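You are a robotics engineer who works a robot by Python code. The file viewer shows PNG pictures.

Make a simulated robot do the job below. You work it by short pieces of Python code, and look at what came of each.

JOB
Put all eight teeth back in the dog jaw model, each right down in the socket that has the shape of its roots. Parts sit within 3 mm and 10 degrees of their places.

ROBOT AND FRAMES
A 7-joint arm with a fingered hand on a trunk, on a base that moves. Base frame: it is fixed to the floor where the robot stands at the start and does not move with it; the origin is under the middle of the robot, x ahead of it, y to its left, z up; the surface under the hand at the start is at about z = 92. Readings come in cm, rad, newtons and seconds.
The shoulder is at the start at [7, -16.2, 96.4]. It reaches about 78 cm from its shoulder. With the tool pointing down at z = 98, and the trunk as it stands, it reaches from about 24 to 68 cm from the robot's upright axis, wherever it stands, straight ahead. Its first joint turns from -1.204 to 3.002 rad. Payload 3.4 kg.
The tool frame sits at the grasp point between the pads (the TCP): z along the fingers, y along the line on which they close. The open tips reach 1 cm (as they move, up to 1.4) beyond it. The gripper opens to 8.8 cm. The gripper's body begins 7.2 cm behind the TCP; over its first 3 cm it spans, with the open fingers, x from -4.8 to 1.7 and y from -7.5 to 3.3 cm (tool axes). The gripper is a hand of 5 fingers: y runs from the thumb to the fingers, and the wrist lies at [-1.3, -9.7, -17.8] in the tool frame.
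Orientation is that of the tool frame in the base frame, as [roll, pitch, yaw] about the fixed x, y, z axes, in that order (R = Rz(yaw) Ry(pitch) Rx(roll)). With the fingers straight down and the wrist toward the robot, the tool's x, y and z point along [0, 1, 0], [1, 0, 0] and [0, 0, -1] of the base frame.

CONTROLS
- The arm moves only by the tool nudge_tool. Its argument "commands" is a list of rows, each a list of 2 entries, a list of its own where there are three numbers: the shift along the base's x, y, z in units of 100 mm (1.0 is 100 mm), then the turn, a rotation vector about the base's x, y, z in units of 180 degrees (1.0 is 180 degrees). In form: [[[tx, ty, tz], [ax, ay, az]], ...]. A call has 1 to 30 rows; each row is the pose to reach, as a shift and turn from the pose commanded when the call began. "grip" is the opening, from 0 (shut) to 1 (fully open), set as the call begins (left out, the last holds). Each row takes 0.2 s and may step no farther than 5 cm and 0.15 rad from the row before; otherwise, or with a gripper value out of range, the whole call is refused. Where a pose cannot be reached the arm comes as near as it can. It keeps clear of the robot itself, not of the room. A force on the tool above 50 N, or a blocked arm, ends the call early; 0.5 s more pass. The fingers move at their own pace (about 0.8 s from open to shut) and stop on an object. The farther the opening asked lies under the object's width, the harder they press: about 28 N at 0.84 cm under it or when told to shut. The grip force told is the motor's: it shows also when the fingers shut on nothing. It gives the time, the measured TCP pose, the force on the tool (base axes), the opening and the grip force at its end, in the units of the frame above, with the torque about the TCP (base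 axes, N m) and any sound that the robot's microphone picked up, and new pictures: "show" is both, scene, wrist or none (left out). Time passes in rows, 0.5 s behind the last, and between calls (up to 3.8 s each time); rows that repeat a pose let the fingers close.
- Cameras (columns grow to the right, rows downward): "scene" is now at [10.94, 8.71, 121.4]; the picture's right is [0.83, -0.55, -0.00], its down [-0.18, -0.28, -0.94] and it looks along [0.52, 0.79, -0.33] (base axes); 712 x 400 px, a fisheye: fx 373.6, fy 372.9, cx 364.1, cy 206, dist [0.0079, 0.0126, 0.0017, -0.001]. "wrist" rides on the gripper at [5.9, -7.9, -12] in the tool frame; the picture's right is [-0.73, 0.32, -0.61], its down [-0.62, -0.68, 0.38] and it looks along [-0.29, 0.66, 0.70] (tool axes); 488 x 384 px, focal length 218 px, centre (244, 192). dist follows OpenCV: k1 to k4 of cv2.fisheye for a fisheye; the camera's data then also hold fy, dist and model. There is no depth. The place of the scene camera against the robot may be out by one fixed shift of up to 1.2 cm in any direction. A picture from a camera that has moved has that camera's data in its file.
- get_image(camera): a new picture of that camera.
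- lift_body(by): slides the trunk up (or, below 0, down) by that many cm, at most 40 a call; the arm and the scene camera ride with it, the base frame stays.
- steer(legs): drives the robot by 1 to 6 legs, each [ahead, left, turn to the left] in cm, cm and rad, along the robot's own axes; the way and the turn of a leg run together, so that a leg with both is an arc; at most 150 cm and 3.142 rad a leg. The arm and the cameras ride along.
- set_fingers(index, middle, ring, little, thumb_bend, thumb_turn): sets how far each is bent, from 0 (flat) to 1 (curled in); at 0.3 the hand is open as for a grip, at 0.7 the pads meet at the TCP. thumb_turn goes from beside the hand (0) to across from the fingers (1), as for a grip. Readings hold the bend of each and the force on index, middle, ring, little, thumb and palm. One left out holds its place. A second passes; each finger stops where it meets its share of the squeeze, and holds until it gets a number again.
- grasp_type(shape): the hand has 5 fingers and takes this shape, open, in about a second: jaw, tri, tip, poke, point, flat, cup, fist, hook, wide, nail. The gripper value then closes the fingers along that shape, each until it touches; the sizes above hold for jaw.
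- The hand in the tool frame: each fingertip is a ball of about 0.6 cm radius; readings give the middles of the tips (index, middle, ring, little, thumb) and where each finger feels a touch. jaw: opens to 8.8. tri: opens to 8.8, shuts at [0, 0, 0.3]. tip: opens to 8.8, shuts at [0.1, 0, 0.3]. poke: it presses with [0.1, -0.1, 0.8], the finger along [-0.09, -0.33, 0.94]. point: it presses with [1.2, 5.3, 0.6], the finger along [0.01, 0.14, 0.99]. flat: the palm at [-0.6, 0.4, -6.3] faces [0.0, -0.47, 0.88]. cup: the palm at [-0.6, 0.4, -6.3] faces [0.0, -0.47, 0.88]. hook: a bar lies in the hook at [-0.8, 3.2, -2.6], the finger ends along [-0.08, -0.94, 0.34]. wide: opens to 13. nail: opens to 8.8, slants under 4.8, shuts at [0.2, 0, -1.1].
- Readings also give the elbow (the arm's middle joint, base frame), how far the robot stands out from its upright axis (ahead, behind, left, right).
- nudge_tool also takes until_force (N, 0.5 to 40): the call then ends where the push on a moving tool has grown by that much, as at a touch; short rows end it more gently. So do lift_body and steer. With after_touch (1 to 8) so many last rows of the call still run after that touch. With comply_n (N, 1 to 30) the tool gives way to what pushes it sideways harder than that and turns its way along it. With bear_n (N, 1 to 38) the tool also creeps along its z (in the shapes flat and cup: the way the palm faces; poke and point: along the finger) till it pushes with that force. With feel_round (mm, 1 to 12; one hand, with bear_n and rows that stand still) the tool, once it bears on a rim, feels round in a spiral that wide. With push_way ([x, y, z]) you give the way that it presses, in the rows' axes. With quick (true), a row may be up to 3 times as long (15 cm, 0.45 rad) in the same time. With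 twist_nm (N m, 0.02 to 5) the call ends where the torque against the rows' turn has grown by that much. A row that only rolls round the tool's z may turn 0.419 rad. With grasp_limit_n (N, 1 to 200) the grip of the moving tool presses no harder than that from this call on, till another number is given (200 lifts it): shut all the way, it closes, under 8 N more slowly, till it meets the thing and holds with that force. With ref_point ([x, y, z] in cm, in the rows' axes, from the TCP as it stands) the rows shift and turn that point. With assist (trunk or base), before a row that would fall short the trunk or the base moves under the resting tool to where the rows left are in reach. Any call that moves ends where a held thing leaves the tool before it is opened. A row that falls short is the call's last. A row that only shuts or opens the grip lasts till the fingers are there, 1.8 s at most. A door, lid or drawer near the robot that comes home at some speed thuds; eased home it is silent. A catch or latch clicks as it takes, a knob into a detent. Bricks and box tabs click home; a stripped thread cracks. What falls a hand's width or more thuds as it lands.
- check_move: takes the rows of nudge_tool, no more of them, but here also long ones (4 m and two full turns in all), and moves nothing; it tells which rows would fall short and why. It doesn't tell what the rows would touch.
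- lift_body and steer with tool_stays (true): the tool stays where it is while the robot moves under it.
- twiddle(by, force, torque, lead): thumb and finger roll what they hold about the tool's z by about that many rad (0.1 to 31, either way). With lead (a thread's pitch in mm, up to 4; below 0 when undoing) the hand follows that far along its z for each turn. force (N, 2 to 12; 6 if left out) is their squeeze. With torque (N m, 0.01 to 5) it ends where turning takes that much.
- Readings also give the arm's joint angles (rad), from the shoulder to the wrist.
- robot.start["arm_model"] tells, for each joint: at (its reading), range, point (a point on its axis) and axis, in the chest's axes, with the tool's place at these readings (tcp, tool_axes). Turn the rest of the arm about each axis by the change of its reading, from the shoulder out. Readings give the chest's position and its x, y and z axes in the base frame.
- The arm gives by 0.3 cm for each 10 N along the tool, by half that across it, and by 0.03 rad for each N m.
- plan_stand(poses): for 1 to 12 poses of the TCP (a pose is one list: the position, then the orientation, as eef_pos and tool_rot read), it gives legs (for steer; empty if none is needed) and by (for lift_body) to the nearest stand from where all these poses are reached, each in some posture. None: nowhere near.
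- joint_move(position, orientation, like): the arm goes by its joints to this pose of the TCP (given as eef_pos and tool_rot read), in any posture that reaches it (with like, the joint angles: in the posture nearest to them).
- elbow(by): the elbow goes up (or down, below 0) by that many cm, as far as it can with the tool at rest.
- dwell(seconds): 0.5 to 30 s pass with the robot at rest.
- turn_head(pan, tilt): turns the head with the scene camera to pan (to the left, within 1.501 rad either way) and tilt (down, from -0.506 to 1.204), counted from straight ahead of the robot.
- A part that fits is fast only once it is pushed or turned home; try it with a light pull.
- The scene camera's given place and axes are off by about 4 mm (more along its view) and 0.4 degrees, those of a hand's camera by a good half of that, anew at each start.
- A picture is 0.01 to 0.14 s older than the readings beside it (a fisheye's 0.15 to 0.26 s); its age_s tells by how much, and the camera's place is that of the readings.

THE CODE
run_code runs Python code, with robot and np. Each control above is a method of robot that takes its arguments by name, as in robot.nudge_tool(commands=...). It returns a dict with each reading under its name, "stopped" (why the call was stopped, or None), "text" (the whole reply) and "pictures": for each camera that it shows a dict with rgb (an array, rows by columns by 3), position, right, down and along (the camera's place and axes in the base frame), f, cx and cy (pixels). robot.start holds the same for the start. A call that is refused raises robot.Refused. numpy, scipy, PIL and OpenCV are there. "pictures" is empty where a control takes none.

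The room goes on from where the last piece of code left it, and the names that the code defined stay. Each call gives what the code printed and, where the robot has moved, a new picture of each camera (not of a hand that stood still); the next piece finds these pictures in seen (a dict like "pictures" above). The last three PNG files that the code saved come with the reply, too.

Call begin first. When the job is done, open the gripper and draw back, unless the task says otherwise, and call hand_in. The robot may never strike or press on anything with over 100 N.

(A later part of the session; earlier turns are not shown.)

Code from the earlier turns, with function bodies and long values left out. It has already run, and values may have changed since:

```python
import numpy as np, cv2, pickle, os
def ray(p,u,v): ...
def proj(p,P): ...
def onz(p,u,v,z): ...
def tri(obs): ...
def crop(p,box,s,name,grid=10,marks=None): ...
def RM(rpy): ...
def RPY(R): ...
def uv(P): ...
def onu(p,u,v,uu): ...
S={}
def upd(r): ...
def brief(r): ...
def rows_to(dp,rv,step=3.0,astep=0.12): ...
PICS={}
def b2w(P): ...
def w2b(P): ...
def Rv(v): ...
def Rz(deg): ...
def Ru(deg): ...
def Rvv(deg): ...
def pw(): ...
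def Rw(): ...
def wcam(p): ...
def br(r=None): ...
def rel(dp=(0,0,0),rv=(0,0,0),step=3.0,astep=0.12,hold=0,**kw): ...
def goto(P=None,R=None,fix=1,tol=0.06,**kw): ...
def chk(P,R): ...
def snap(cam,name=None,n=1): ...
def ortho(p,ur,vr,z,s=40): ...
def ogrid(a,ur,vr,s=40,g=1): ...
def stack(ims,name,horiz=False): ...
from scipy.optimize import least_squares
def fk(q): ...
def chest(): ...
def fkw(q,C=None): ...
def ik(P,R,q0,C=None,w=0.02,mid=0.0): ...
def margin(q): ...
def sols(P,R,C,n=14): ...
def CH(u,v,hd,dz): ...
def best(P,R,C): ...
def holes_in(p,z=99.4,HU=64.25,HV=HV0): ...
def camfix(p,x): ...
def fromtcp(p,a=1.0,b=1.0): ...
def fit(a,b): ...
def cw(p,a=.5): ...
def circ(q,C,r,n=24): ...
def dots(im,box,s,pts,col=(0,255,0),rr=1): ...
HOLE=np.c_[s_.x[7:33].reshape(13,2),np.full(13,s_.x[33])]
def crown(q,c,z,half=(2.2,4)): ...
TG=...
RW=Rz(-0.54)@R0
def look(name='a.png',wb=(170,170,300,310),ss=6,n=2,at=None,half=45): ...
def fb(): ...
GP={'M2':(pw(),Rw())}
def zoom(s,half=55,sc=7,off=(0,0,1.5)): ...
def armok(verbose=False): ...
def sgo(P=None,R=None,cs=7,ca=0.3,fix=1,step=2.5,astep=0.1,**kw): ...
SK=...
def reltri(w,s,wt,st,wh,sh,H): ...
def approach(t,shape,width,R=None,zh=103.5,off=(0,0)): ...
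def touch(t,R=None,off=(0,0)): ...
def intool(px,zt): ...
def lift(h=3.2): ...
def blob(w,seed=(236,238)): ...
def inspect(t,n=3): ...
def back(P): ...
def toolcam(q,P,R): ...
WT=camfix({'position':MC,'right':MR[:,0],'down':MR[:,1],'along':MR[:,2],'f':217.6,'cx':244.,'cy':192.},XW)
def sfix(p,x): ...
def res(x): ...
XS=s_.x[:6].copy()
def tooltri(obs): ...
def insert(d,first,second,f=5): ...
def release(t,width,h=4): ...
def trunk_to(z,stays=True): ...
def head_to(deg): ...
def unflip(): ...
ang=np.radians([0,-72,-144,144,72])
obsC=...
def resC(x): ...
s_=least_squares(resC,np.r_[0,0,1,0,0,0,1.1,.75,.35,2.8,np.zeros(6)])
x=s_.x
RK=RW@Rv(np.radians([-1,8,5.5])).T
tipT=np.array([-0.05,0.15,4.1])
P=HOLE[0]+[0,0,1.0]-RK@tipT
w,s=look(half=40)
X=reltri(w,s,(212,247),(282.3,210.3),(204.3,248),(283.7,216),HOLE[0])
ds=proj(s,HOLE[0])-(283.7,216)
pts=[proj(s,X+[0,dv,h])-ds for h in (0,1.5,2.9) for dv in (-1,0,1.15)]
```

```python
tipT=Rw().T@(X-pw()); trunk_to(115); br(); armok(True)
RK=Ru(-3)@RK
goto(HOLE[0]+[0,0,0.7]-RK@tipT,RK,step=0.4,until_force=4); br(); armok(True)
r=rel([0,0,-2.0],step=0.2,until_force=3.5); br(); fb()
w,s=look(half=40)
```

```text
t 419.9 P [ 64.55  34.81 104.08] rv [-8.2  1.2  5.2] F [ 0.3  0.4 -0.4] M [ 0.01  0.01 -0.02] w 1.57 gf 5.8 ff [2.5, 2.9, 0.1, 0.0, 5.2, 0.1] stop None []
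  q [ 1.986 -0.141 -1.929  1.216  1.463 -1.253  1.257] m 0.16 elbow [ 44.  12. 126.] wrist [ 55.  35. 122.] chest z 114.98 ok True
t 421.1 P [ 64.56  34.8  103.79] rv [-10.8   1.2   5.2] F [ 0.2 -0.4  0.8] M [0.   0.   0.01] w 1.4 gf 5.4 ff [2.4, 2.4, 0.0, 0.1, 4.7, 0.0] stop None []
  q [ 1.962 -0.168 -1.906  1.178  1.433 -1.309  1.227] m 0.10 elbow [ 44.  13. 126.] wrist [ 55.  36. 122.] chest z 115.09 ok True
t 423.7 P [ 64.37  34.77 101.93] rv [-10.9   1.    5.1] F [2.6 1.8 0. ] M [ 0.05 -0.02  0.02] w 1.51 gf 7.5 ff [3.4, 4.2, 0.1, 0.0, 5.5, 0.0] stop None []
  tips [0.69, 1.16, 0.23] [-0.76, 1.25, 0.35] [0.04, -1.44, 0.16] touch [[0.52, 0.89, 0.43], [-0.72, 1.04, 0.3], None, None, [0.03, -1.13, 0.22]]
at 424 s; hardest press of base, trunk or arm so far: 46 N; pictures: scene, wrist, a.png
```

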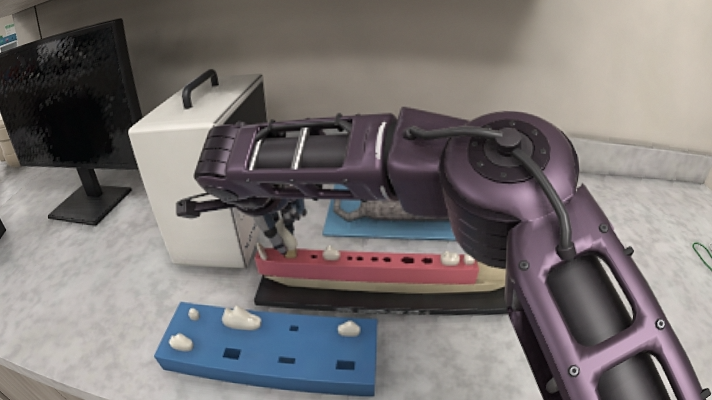

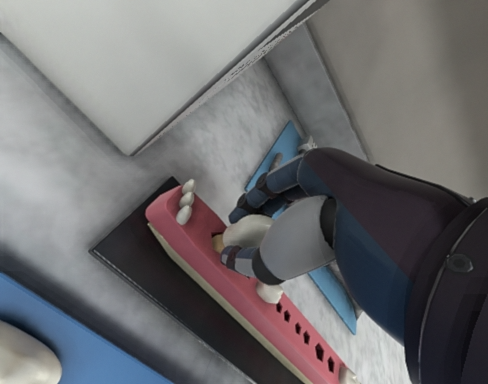

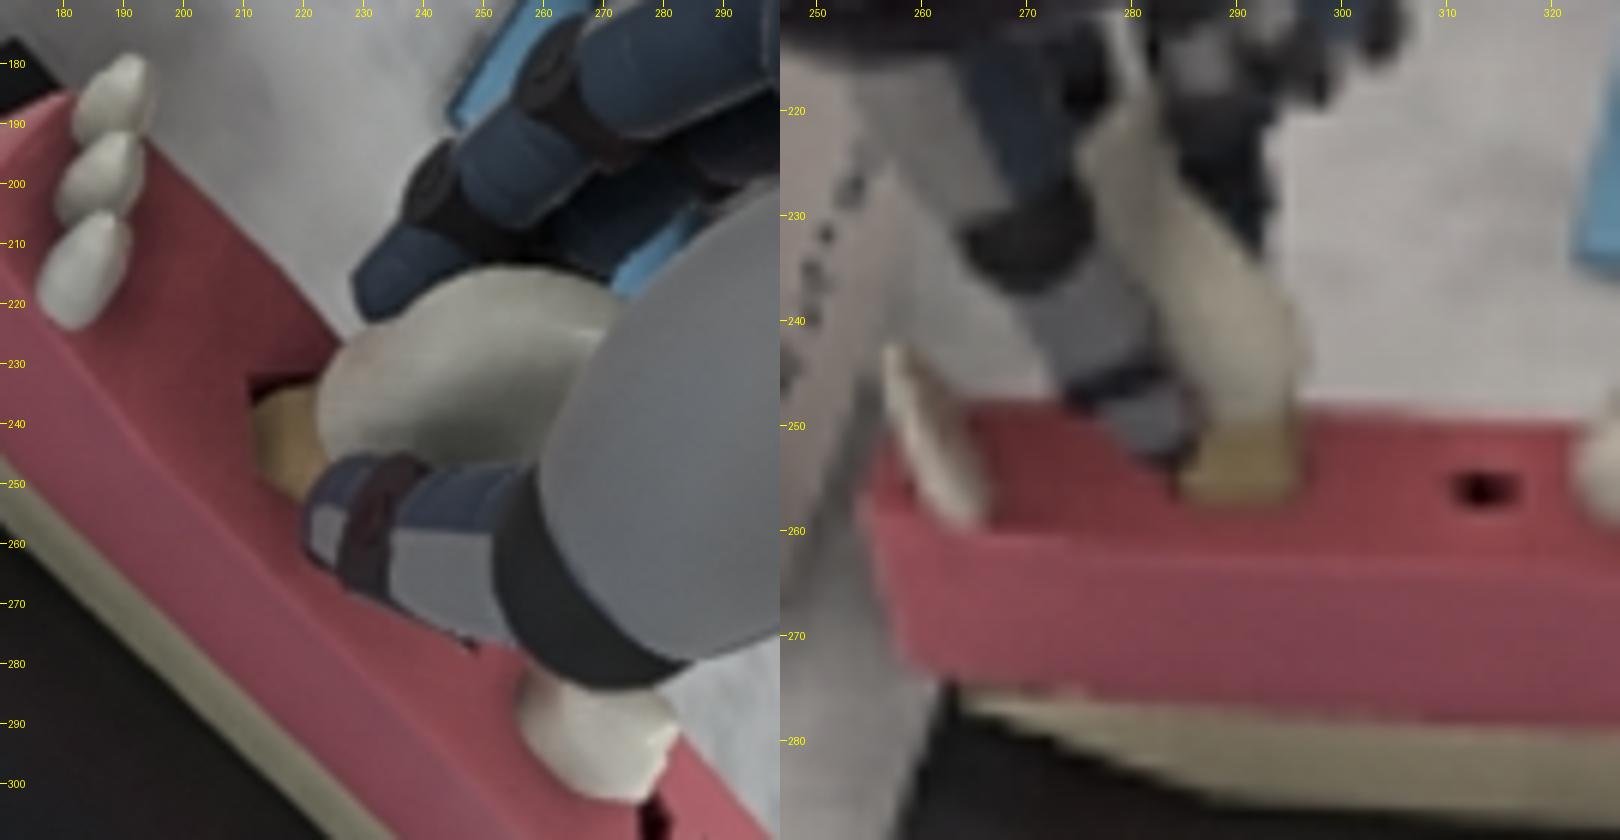

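```python
def seat(zmin=100.1,dz=0.35,fz=5.0,nmax=8):
    for i in range(nmax):
        F=b2w(S['r']['force'])
        if F[2]>fz or pw()[2]<zmin: break
        c=np.clip(0.05*F[:2]*(np.abs(F[:2])>1.0),-0.18,0.18)
        r=rel([c[0],c[1],-dz],step=0.12,until_force=6,hold=0)
        if r['stopped']: br(); fb(); return
        r=rel(hold=1); br()
    fb()
seat()
w,s=look(half=40)
```

```text
t 426.1 P [ 64.58  35.11 101.44] rv [-10.9   1.    5.2] F [ 1.   1.  -0.7] M [ 0.   -0.04  0.  ] w 1.68 gf 5.0 ff [1.9, 3.0, 0.0, 0.0, 3.9, 0.0] stop None []
t 427.8 P [ 64.57  34.92 101.18] rv [-11.    1.1   5.2] F [0.3 2.  0.4] M [ 0.06 -0.01  0.01] w 1.5 gf 7.7 ff [5.0, 3.7, 0.0, 0.1, 6.2, 0.1] stop None []
t 429.5 P [ 64.51  35.01 100.89] rv [-11.    1.1   5.2] F [-0.1  1.1 -0.9] M [ 0.07 -0.03  0.01] w 1.53 gf 5.4 ff [2.9, 2.9, 0.1, 0.1, 4.5, 0.0] stop None []
t 431.0 P [ 64.6   35.05 100.51] rv [-10.9   1.2   5.3] F [-0.5  1.   0.1] M [ 0.01 -0.01  0.05] w 1.55 gf 5.8 ff [2.8, 2.8, 0.1, 0.0, 4.5, 0.0] stop None []
t 432.7 P [ 64.53  34.96 100.34] rv [-10.9   0.9   5.1] F [ 1.4 -0.3  3.5] M [ 0.07 -0.06 -0.02] w 1.63 gf 8.3 ff [9.0, 3.9, 0.1, 0.0, 6.2, 0.0] stop None []
t 434.2 P [ 64.6   34.94 100.24] rv [-10.5   0.8   5.1] F [0.3 1.2 2.2] M [ 0.06 -0.02  0.02] w 1.6 gf 7.8 ff [6.2, 3.7, 0.0, 0.0, 6.6, 0.0] stop stopped in row 3: the force on the tool changed by as much as was asked; the commanded pose now lies on the row's line, as far along as the tool got []
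  tips [0.72, 1.03, 0.29] [-0.74, 1.22, 0.39] [-0.11, -1.51, 0.2] touch [[0.68, 0.86, 0.63], [-0.73, 0.89, 0.31], None, None, [-0.1, -1.01, 0.27]]
at 434 s; hardest press of base, trunk or arm so far: 46 N; pictures: scene, wrist, a.png
```

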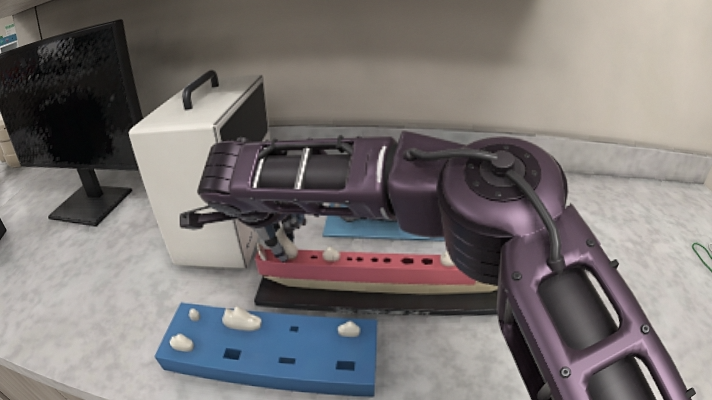

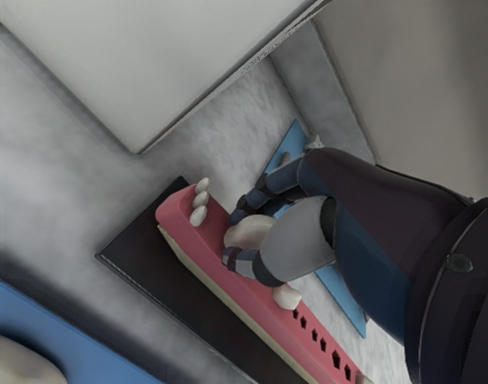

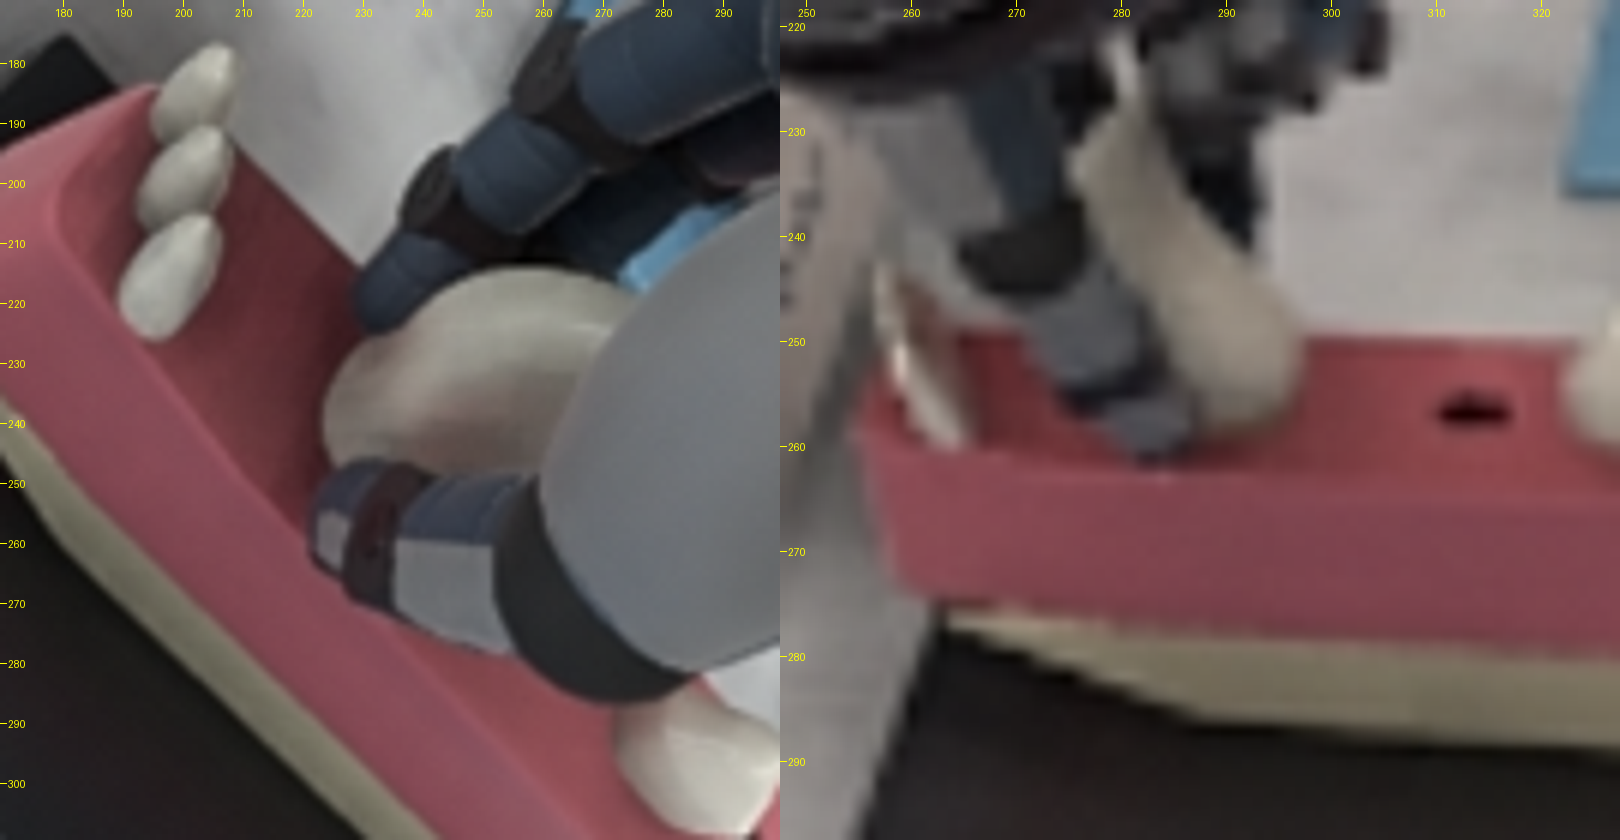

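```python
r=rel([0,0,0.3],grip=3.5/8.75,hold=4); br()
r=rel([0,0,3.5],step=0.7,until_force=4); br()
goto(pw()+[0,-0.3,3.2],Ru(-4)@RW,fix=0,step=0.8,until_force=4); br(); armok(True)
sgo([62,29,107.5],RW,fix=0)
w,s=look(half=40,at=SK['C']+[0,0,2],wb=(90,110,250,270),ss=5)
```

```text
t 435.7 P [ 64.55  34.92 100.45] rv [-11.1   1.2   5.1] F [ 0.3 -0.4  0.8] M [0.   0.02 0.  ] w 3.5 gf 0.0 ff [0.0, 0.0, 0.0, 0.0, 0.1, 0.0] stop None []
t 437.8 P [ 64.48  34.89 104.  ] rv [-11.1   1.2   5.2] F [ 0.1 -0.2  0.4] M [-0.04 -0.01 -0.01] w 3.5 gf 0.0 ff [0.0, 0.0, 0.0, 0.0, 0.1, 0.0] stop None []
t 440.2 P [ 64.72  34.77 107.1 ] rv [-4.2 -0.2 -0.5] F [-0.1  0.2 -0.1] M [-0.   -0.02  0.  ] w 3.5 gf 0.0 ff [0.0, 0.0, 0.0, 0.0, 0.0, 0.0] stop None []
  q [ 1.909 -0.099 -1.71   1.21   1.299 -1.428  1.323] m -0.01 elbow [ 45.  11. 125.] wrist [ 55.  35. 125.] chest z 115.15 ok True
at 442 s; hardest press of base, trunk or arm so far: 46 N; pictures: scene, wrist, a.png
```

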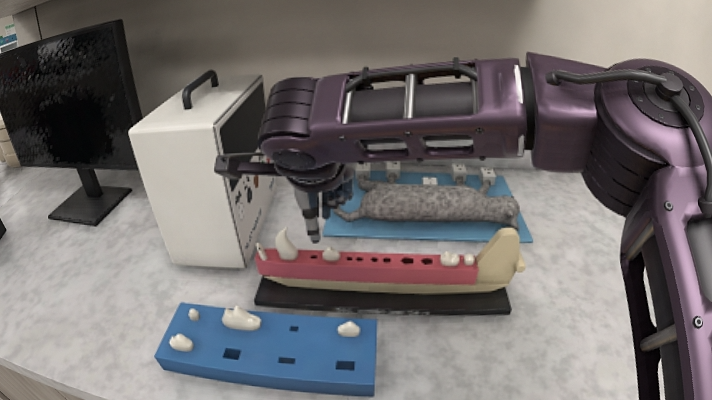

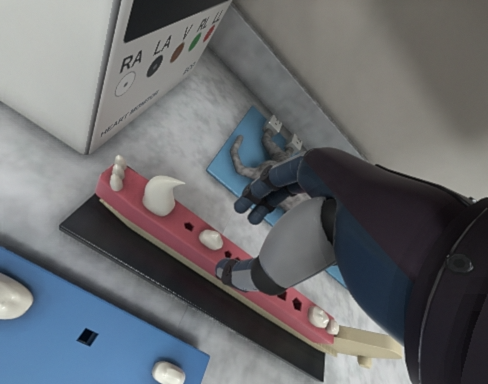

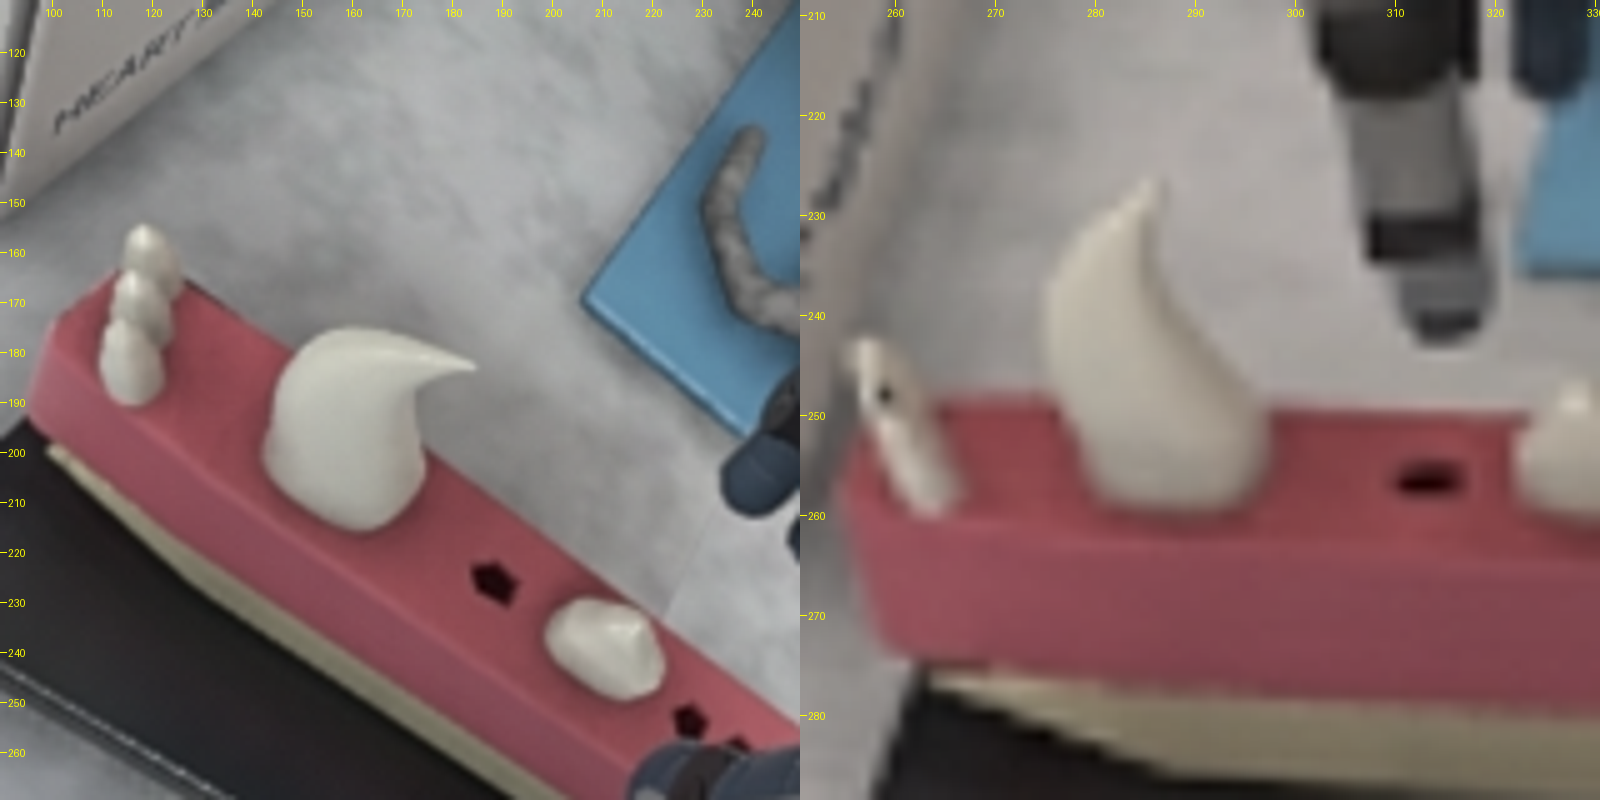

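```python
TG['P1']=(53.75,47.0)
sgo([55,30,107],RW,fix=0); trunk_to(120); armok(True)
print(chk([*TG['P1'],103],RW).split('\n')[0]); print(chk([*TG['P1'],96.5],RW).split('\n')[0])
robot.turn_head(pan=0.3,tilt=0.75)
approach('P1','tip',2.6); armok(True)
touch('P1')
w,s=look(half=35); b_=blob(w); print(b_,intool(b_[0],0.45))
```

```text
q [ 2.159  0.063 -2.012  1.883  1.372 -1.175  1.887] m 0.24 elbow [ 42.   5. 136.] wrist [ 45.  29. 125.] chest z 120.0 ok True
would fall short: row 1 (row 1: joint 2, 6 at its end (1 is at the shoulder); short by 0.4 cm and 0.0 rad; no clear posture reaches the last pose from here; it does with the base 7.1 cm ahead and 7.1 to the left; it does with the tool turned by [0.14, 0.227, 0.0] rad about the base axes; with assist the robot looks for a place from which the rows are in reach)
would fall short: row 1 (row 1: joint 2, 6 at its end (1 is at the shoulder); short by 0.7 cm and 0.0 rad; no clear posture reaches the last pose from here; it does with the base 7.1 cm ahead and 7.1 to the left; it does with the tool turned by [0.14, 0.227, 0.0] rad about the base axes; with assist the robot looks for a place from which the rows are in reach)
t 455.4 P [53.94 46.61 98.86] rv [ 0.3 -0.4 -0.6] F [-0.4  0.2 -0.3] M [-0.01  0.02 -0.01] w 2.18 gf 0.0 ff [0.0, 0.0, 0.1, 0.0, 0.0, 0.0] stop None []
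  q [ 1.703 -0.414 -1.836  1.269  1.127 -1.403  1.796] m -0.01 elbow [ 43.  20. 123.] wrist [ 44.  45. 116.] chest z 119.91 ok True
t 457.2 P [53.9 46.6 97.1] rv [ 0.7  0.4 -0.1] F [-0.2  0.4  0.6] M [-0.01 -0.03  0.  ] w 2.18 gf 0.0 ff [0.0, 0.0, 0.0, 0.0, 0.0, 0.0] stop None []
t 459.5 P [53.83 46.62 96.53] rv [ 0.7  0.4 -0.1] F [0.  0.5 1.1] M [0.02 0.01 0.  ] w 2.63 gf 0.1 ff [0.1, 0.0, 0.0, 0.0, 0.3, 0.1] stop stopped in row 9: the force on the tool changed by as much as was asked; the commanded pose now lies on the row's line, as far along as the tool got []
  tips [0.03, 1.89, 0.39] [-0.76, -0.27, -3.99] [-0.01, -1.98, 0.24] touch None
(array([232. , 234.5]), (np.int64(220), np.int64(244), np.int64(225), np.int64(244))) [ 0.403 -0.081  0.45 ]
at 460 s; hardest press of base, trunk or arm so far: 46 N; pictures: scene, wrist, a.png
```

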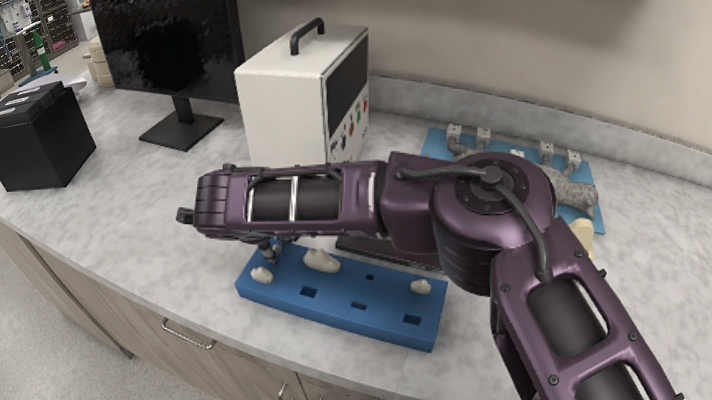

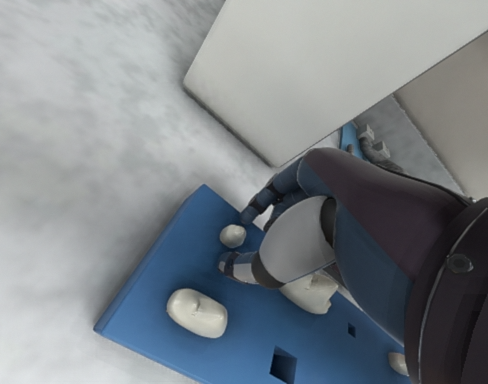

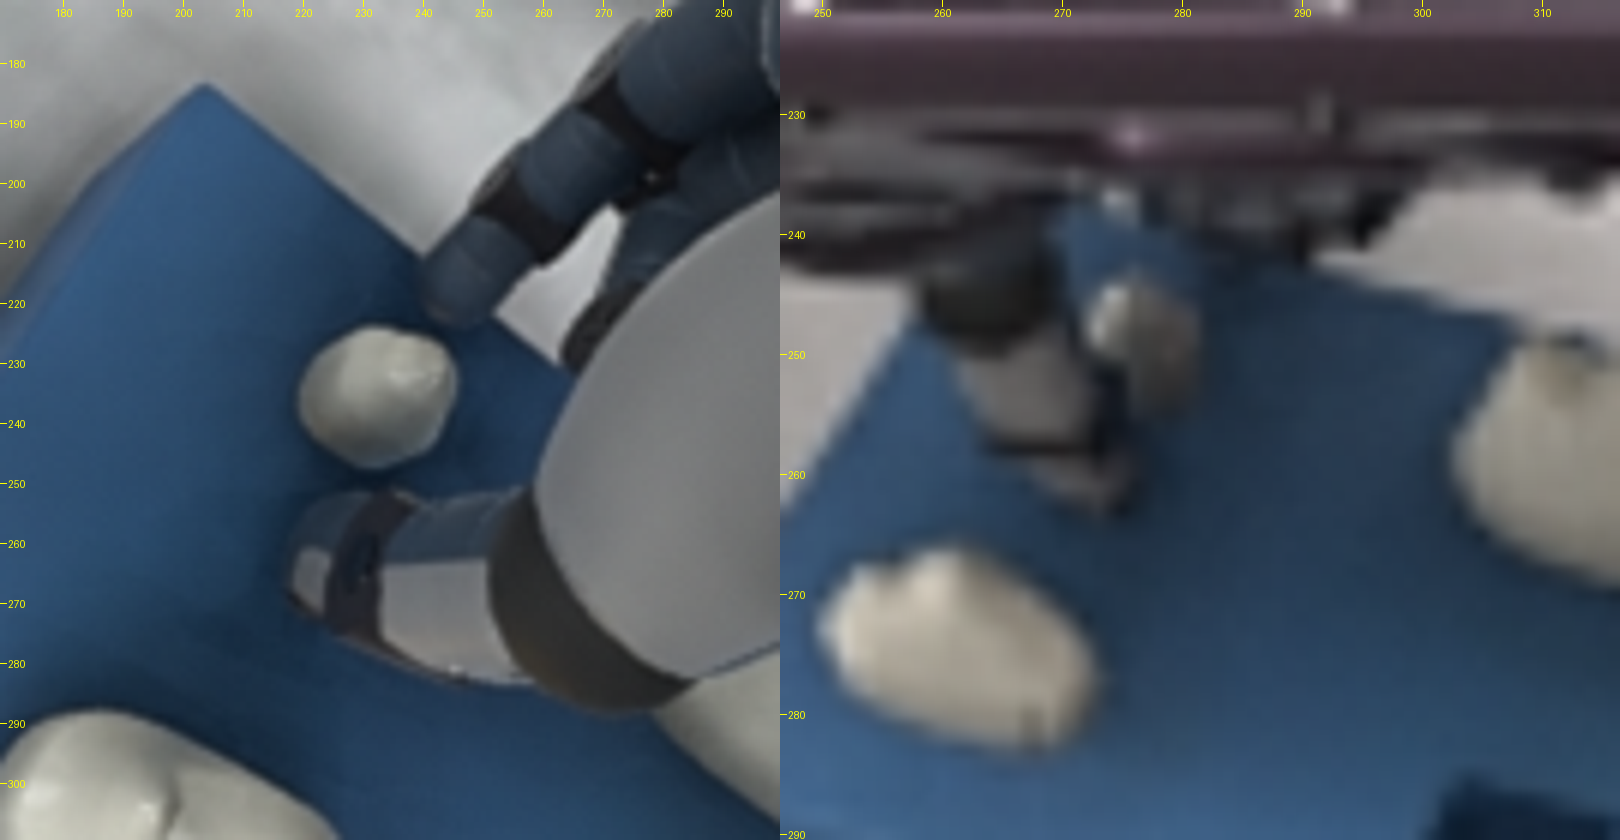

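```python
rel([0,-0.1,3.5],step=0.8,until_force=4); br()
head_to(20); br(); armok(True)
robot.turn_head(pan=0.0,tilt=0.75)
goto([*TG['P1'],98.2],RW,step=0.8,until_force=4); br(); armok(True)
touch('P1')
w,s=look(half=35); b_=blob(w); print(b_,intool(b_[0],0.45))
```

```text
t 461.3 P [ 53.74  46.58 100.18] rv [0.7 0.4 0. ] F [-0.2  0.1 -0.5] M [ 0.02  0.02 -0.02] w 2.56 gf 0.1 ff [0.0, 0.0, 0.0, 0.1, 0.1, 0.1] stop None []
base [ 8.801 20.823] 20.110818609091893
t 465.4 P [ 53.89  46.69 100.17] rv [0.3 0.1 0.3] F [-0.5 -0.5  0.5] M [-0.06 -0.02 -0.03] w 2.56 gf 0.1 ff [0.0, 0.0, 0.0, 0.0, 0.0, 0.0] stop None []
  q [ 1.843  0.    -1.958  1.611  1.223 -1.417  2.021] m -0.00 elbow [ 48.  21. 127.] wrist [ 44.  45. 118.] chest z 119.82 ok True
t 469.3 P [53.72 46.87 98.3 ] rv [ 0.1 -0.2 -0.1] F [-0.4  0.5 -0.9] M [ 0.01 -0.02 -0.02] w 2.56 gf 0.1 ff [0.1, 0.0, 0.0, 0.0, 0.0, 0.0] stop None []
  q [ 1.803 -0.026 -1.988  1.593  1.187 -1.41   2.054] m 0.00 elbow [ 49.  22. 126.] wrist [ 44.  46. 116.] chest z 119.87 ok True
t 470.7 P [53.73 47.12 96.88] rv [ 0.3  0.5 -0.7] F [ 0.1 -1.   0.6] M [-0.01 -0.02 -0.03] w 2.56 gf 0.1 ff [0.1, 0.0, 0.1, 0.0, 0.0, 0.0] stop None []
t 472.7 P [53.72 47.14 96.62] rv [ 0.3  0.5 -0.7] F [ 0.7 -1.7  0.2] M [ 0.02 -0.01  0.01] w 2.95 gf 0.1 ff [0.0, 0.0, 0.0, 0.1, 0.0, 0.0] stop stopped in row 7: the force on the tool changed by as much as was asked; the commanded pose now lies on the row's line, as far along as the tool got []
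  tips [-0.02, 1.82, 0.26] [-0.76, -0.27, -3.99] [-0.02, -1.93, 0.16] touch None
(array([239., 237.]), (np.int64(227), np.int64(251), np.int64(227), np.int64(247))) [-0.182  0.105  0.45 ]
at 473 s; hardest press of base, trunk or arm so far: 46 N; pictures: scene, wrist, a.png
```

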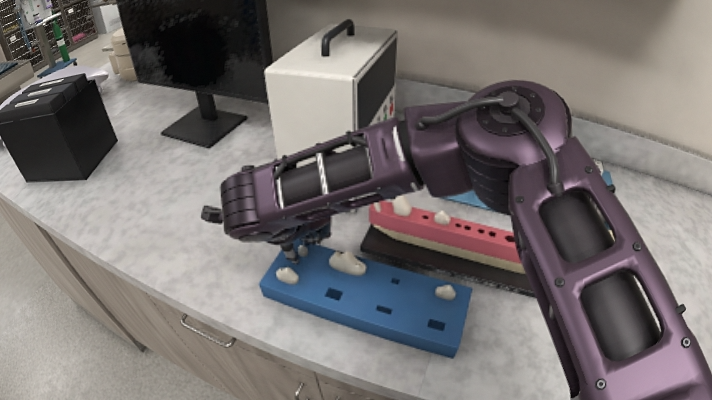

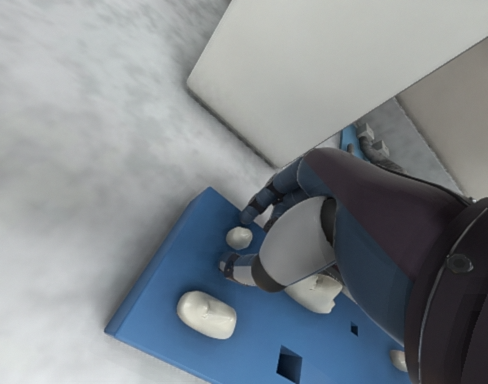

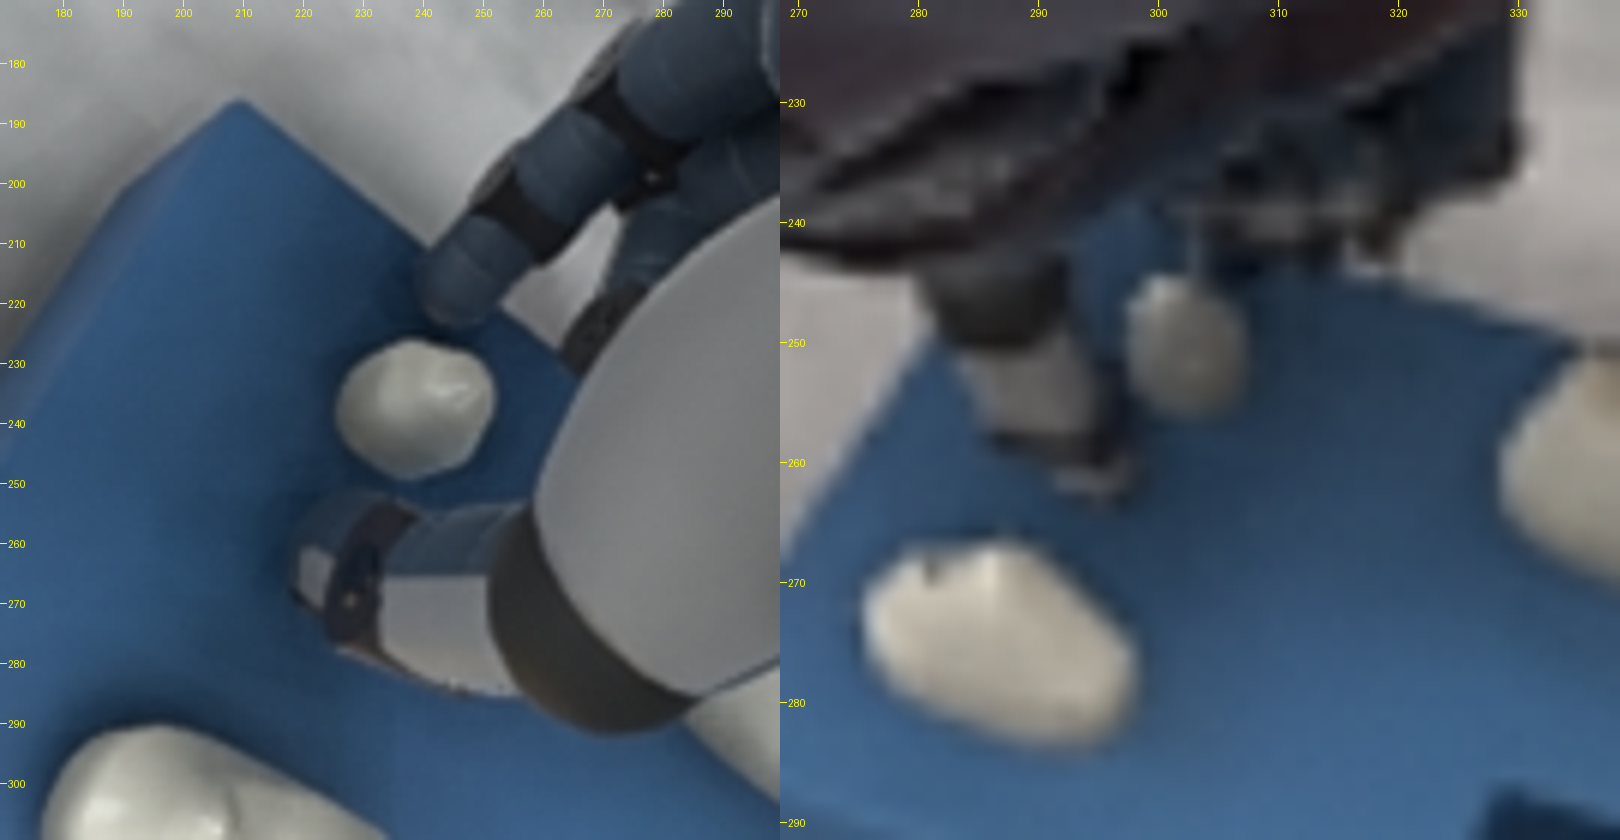

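```python
r=rel([0.04,-0.16,0.15]); br()
r=rel([0,0,-0.6],step=0.06,until_force=3); br(); fb()
w0=snap('wrist',None,2); print(blob(w0))
r=rel(grip=0.0,grasp_limit_n=6,hold=7); br(); fb()
PICS['gP1']=snap('wrist',None,2); GP['P1']=(pw(),Rw())
stack([crop(w0,(170,170,300,310),6,None),crop(PICS['gP1'],(170,170,300,310),6,None)],'b.png',True)
```

```text
t 473.4 P [53.75 46.93 96.8 ] rv [ 0.3  0.5 -0.7] F [-0.   0.8  0.5] M [-0.   -0.01  0.  ] w 2.57 gf 0.0 ff [0.0, 0.0, 0.0, 0.0, 0.1, 0.0] stop None []
t 475.2 P [53.69 47.06 96.75] rv [ 0.3  0.5 -0.7] F [0.5 0.3 0.3] M [0.   0.02 0.  ] w 2.92 gf 0.0 ff [0.0, 0.0, 0.0, 0.0, 0.0, 0.0] stop stopped in row 6: the force on the tool changed by as much as was asked; the commanded pose now lies on the row's line, as far along as the tool got []
  tips [-0.06, 1.89, 0.29] [-0.76, -0.27, -3.99] [-0.02, -1.93, 0.16] touch None
(array([236., 235.]), (np.int64(224), np.int64(248), np.int64(225), np.int64(245)))
t 477.8 P [53.7  47.08 96.79] rv [ 0.3  0.5 -0.7] F [ 0.5 -0.5  0.9] M [ 0.06 -0.03  0.04] w 0.59 gf 5.5 ff [7.4, 0.1, 0.1, 0.1, 5.7, 0.1] stop None []
  tips [0.15, 0.84, 0.36] [-0.73, -0.23, -4.94] [0.07, -1.12, 0.16] touch [[0.25, 0.63, 0.5], None, None, None, [0.08, -0.54, 0.29]]
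at 478 s; hardest press of base, trunk or arm so far: 46 N; pictures: scene, wrist, b.png
```

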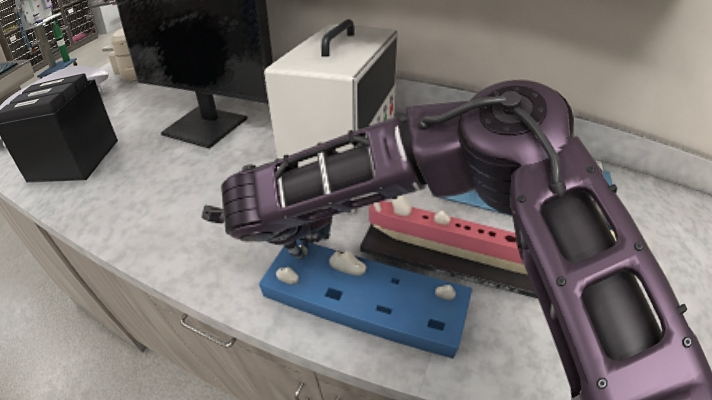

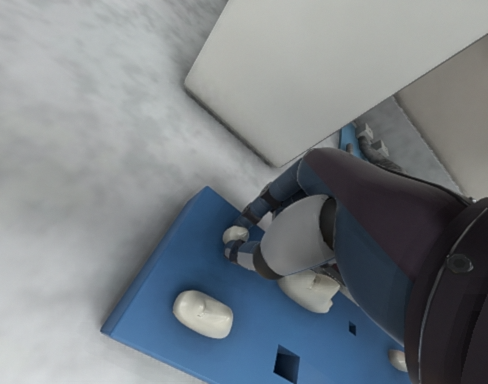

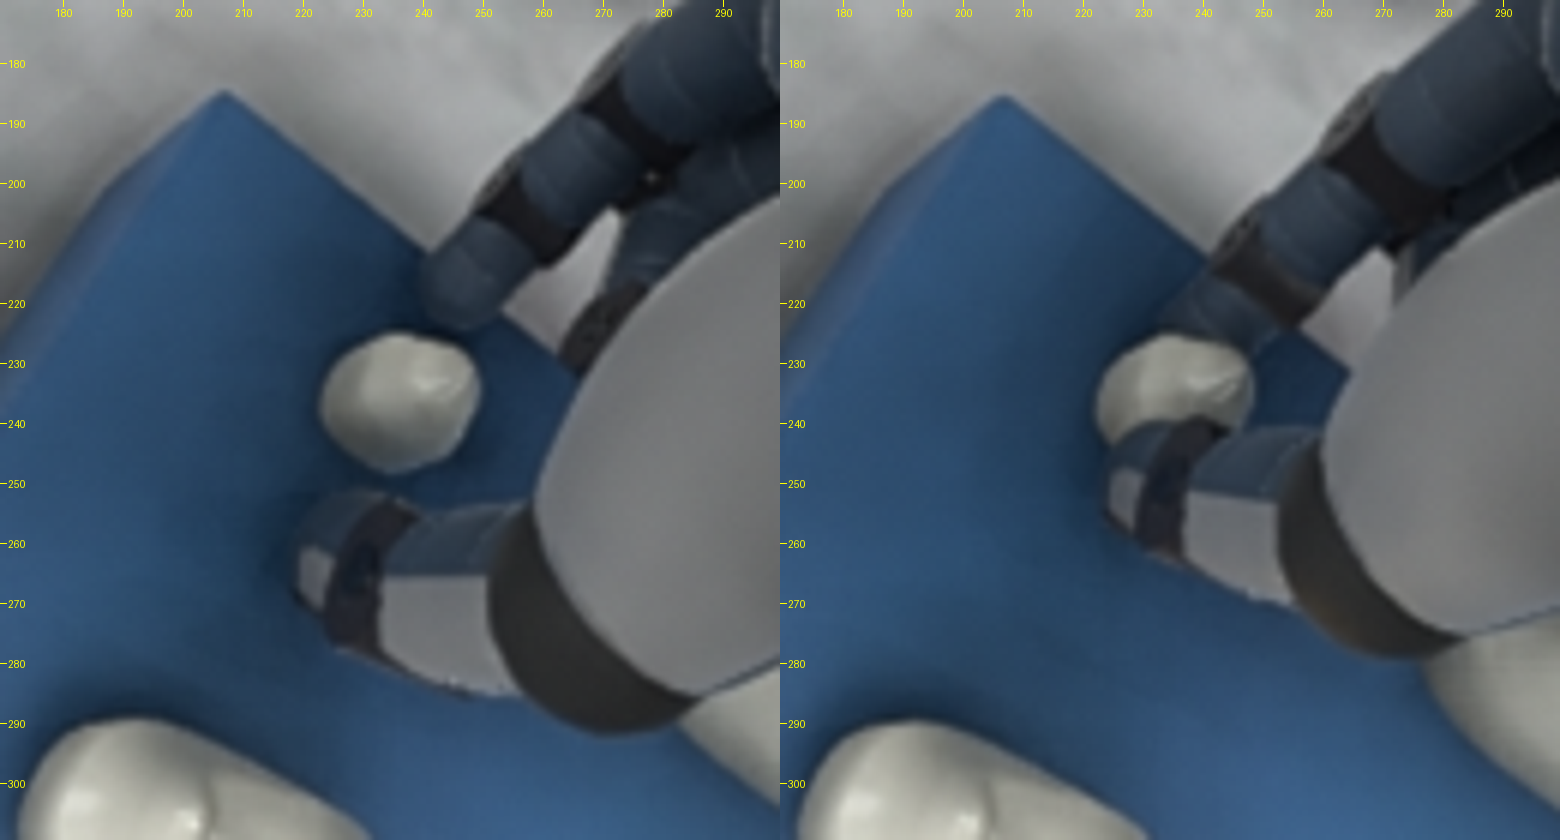

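```python
lift(3.6); armok(True)
w,s=look(half=35); PICS['hP1']=w
```

```text
t 479.5 P [53.75 46.96 97.73] rv [ 0.3  0.5 -0.7] F [ 1.1 -0.4 -1.3] M [-0.01  0.02 -0.01] w 0.62 gf 6.2 ff [6.2, 0.0, 0.0, 0.0, 5.7, 0.0] stop None []
  tips [0.15, 0.84, 0.36] [-0.73, -0.23, -4.94] [0.07, -1.12, 0.16] touch [[0.15, 0.47, 0.46], None, None, None, [0.09, -0.61, 0.29]]
t 480.9 P [ 53.69  46.76 100.25] rv [ 0.4  0.5 -0.7] F [ 0.5  0.8 -0.1] M [-0.   -0.02  0.03] w 0.62 gf 6.2 ff [5.9, 0.0, 0.0, 0.0, 5.9, 0.0] stop None []
  tips [0.15, 0.84, 0.36] [-0.73, -0.23, -4.94] [0.07, -1.12, 0.16] touch [[0.05, 0.54, 0.35], None, None, None, [0.14, -0.62, 0.28]]
  q [ 1.883 -0.031 -2.011  1.593  1.278 -1.372  2.046] m 0.04 elbow [ 48.  22. 128.] wrist [ 44.  46. 118.] chest z 119.91 ok True
at 481 s; hardest press of base, trunk or arm so far: 46 N; pictures: scene, wrist, a.png
```

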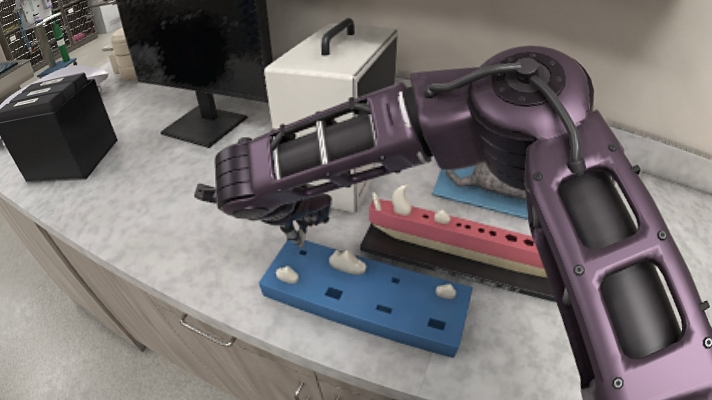

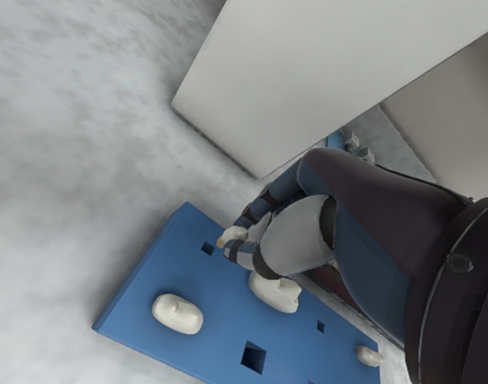

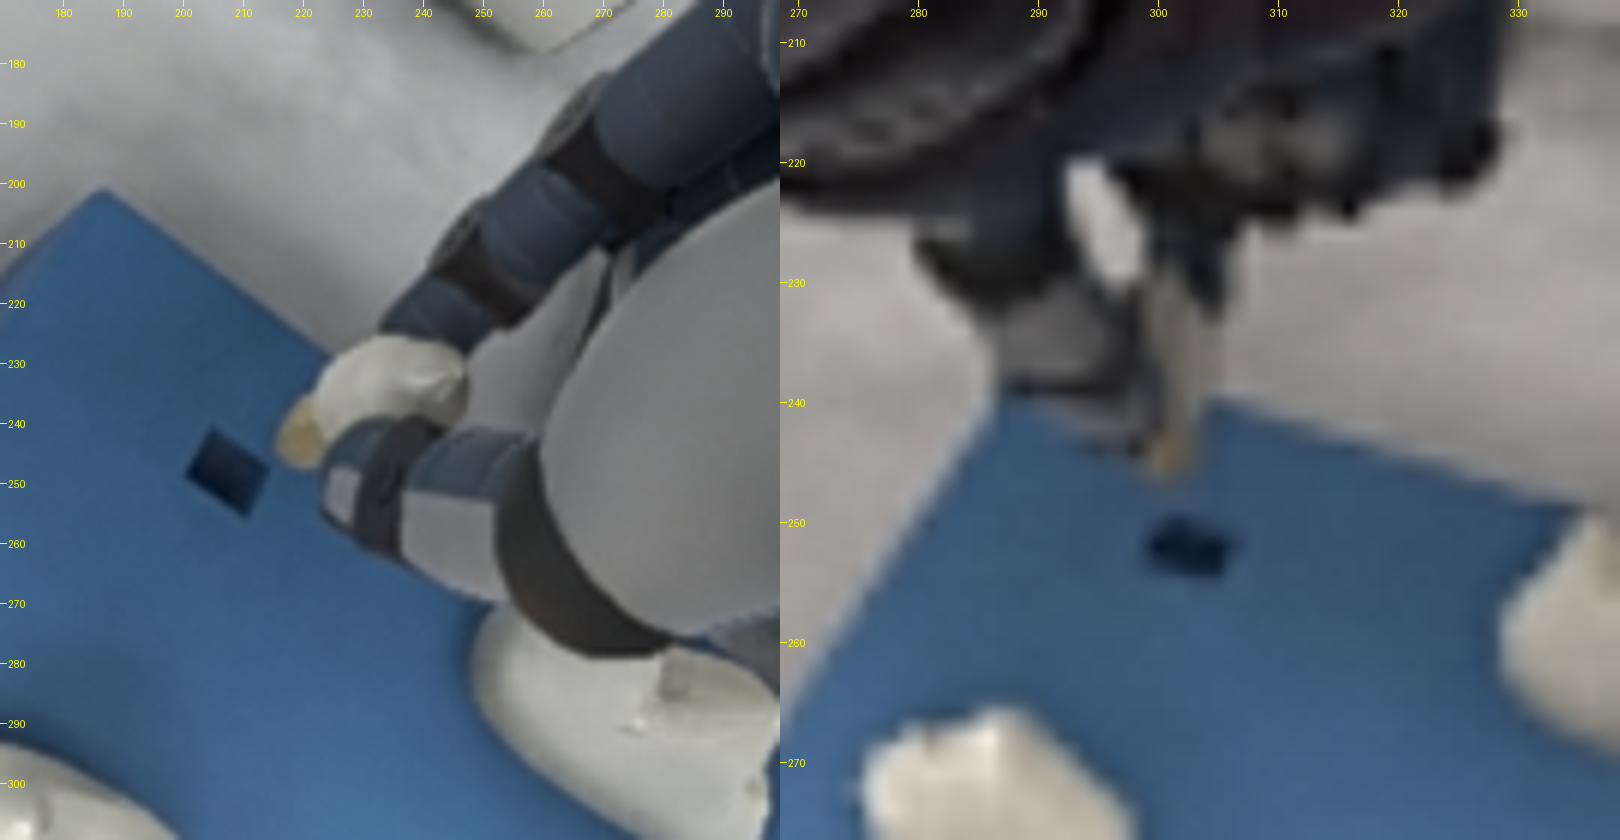

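```python
goto([53.7,45,104.5],Ru(3)@RW,fix=0,step=1.5); br()
sgo([53,28,107],RW,fix=0); armok(True)
head_to(0); trunk_to(109); br(); fb()
inspect('P1')
```

```text
t 482.2 P [ 53.65  45.06 104.42] rv [ 2.8  0.  -0.6] F [ 0.9  0.2 -0.4] M [ 0.   -0.03  0.  ] w 0.45 gf 6.2 ff [5.8, 0.0, 0.1, 0.0, 5.9, 0.0] stop None []
  q [ 2.334  0.45  -2.244  2.271  1.325 -1.234  2.124] m 0.18 elbow [ 45.   5. 138.] wrist [ 43.  27. 125.] chest z 119.94 ok True
base [ 8.898 21.119] -0.17188733853924712
t 492.7 P [ 52.92  28.16 106.91] rv [-0.1  0.  -1. ] F [-0.4 -1.1  0. ] M [-0.01 -0.02 -0.03] w 0.53 gf 6.1 ff [5.7, 0.0, 0.1, 0.1, 5.9, 0.0] stop None []
  tips [0.13, 0.75, 0.38] [-0.73, -0.23, -4.94] [0.05, -1.04, 0.28] touch [[0.09, 0.46, 0.35], None, None, None, [0.03, -0.66, 0.38]]
t 505.3 P [ 38.98  22.95 129.9 ] rv [78.7 37.2 39.6] F [-0.9  0.6 -0.1] M [0.   0.02 0.01] w 0.54 gf 6.3 ff [5.8, 0.1, 0.0, 0.2, 5.9, 0.0] stop None []
  q [ 1.681  0.742 -0.874  1.925  2.576 -0.855  1.077] m 0.29 elbow [ 40. -15. 113.] wrist [ 46.   4. 130.] chest z 108.72 ok True
  tips [0.23, 0.82, 0.41] [-0.73, -0.23, -4.94] [0.1, -1.11, 0.26] touch [[0.16, 0.49, 0.33], None, None, None, [0.09, -0.62, 0.25]]
at 505 s; hardest press of base, trunk or arm so far: 46 N; pictures: scene, wrist, a.png
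```

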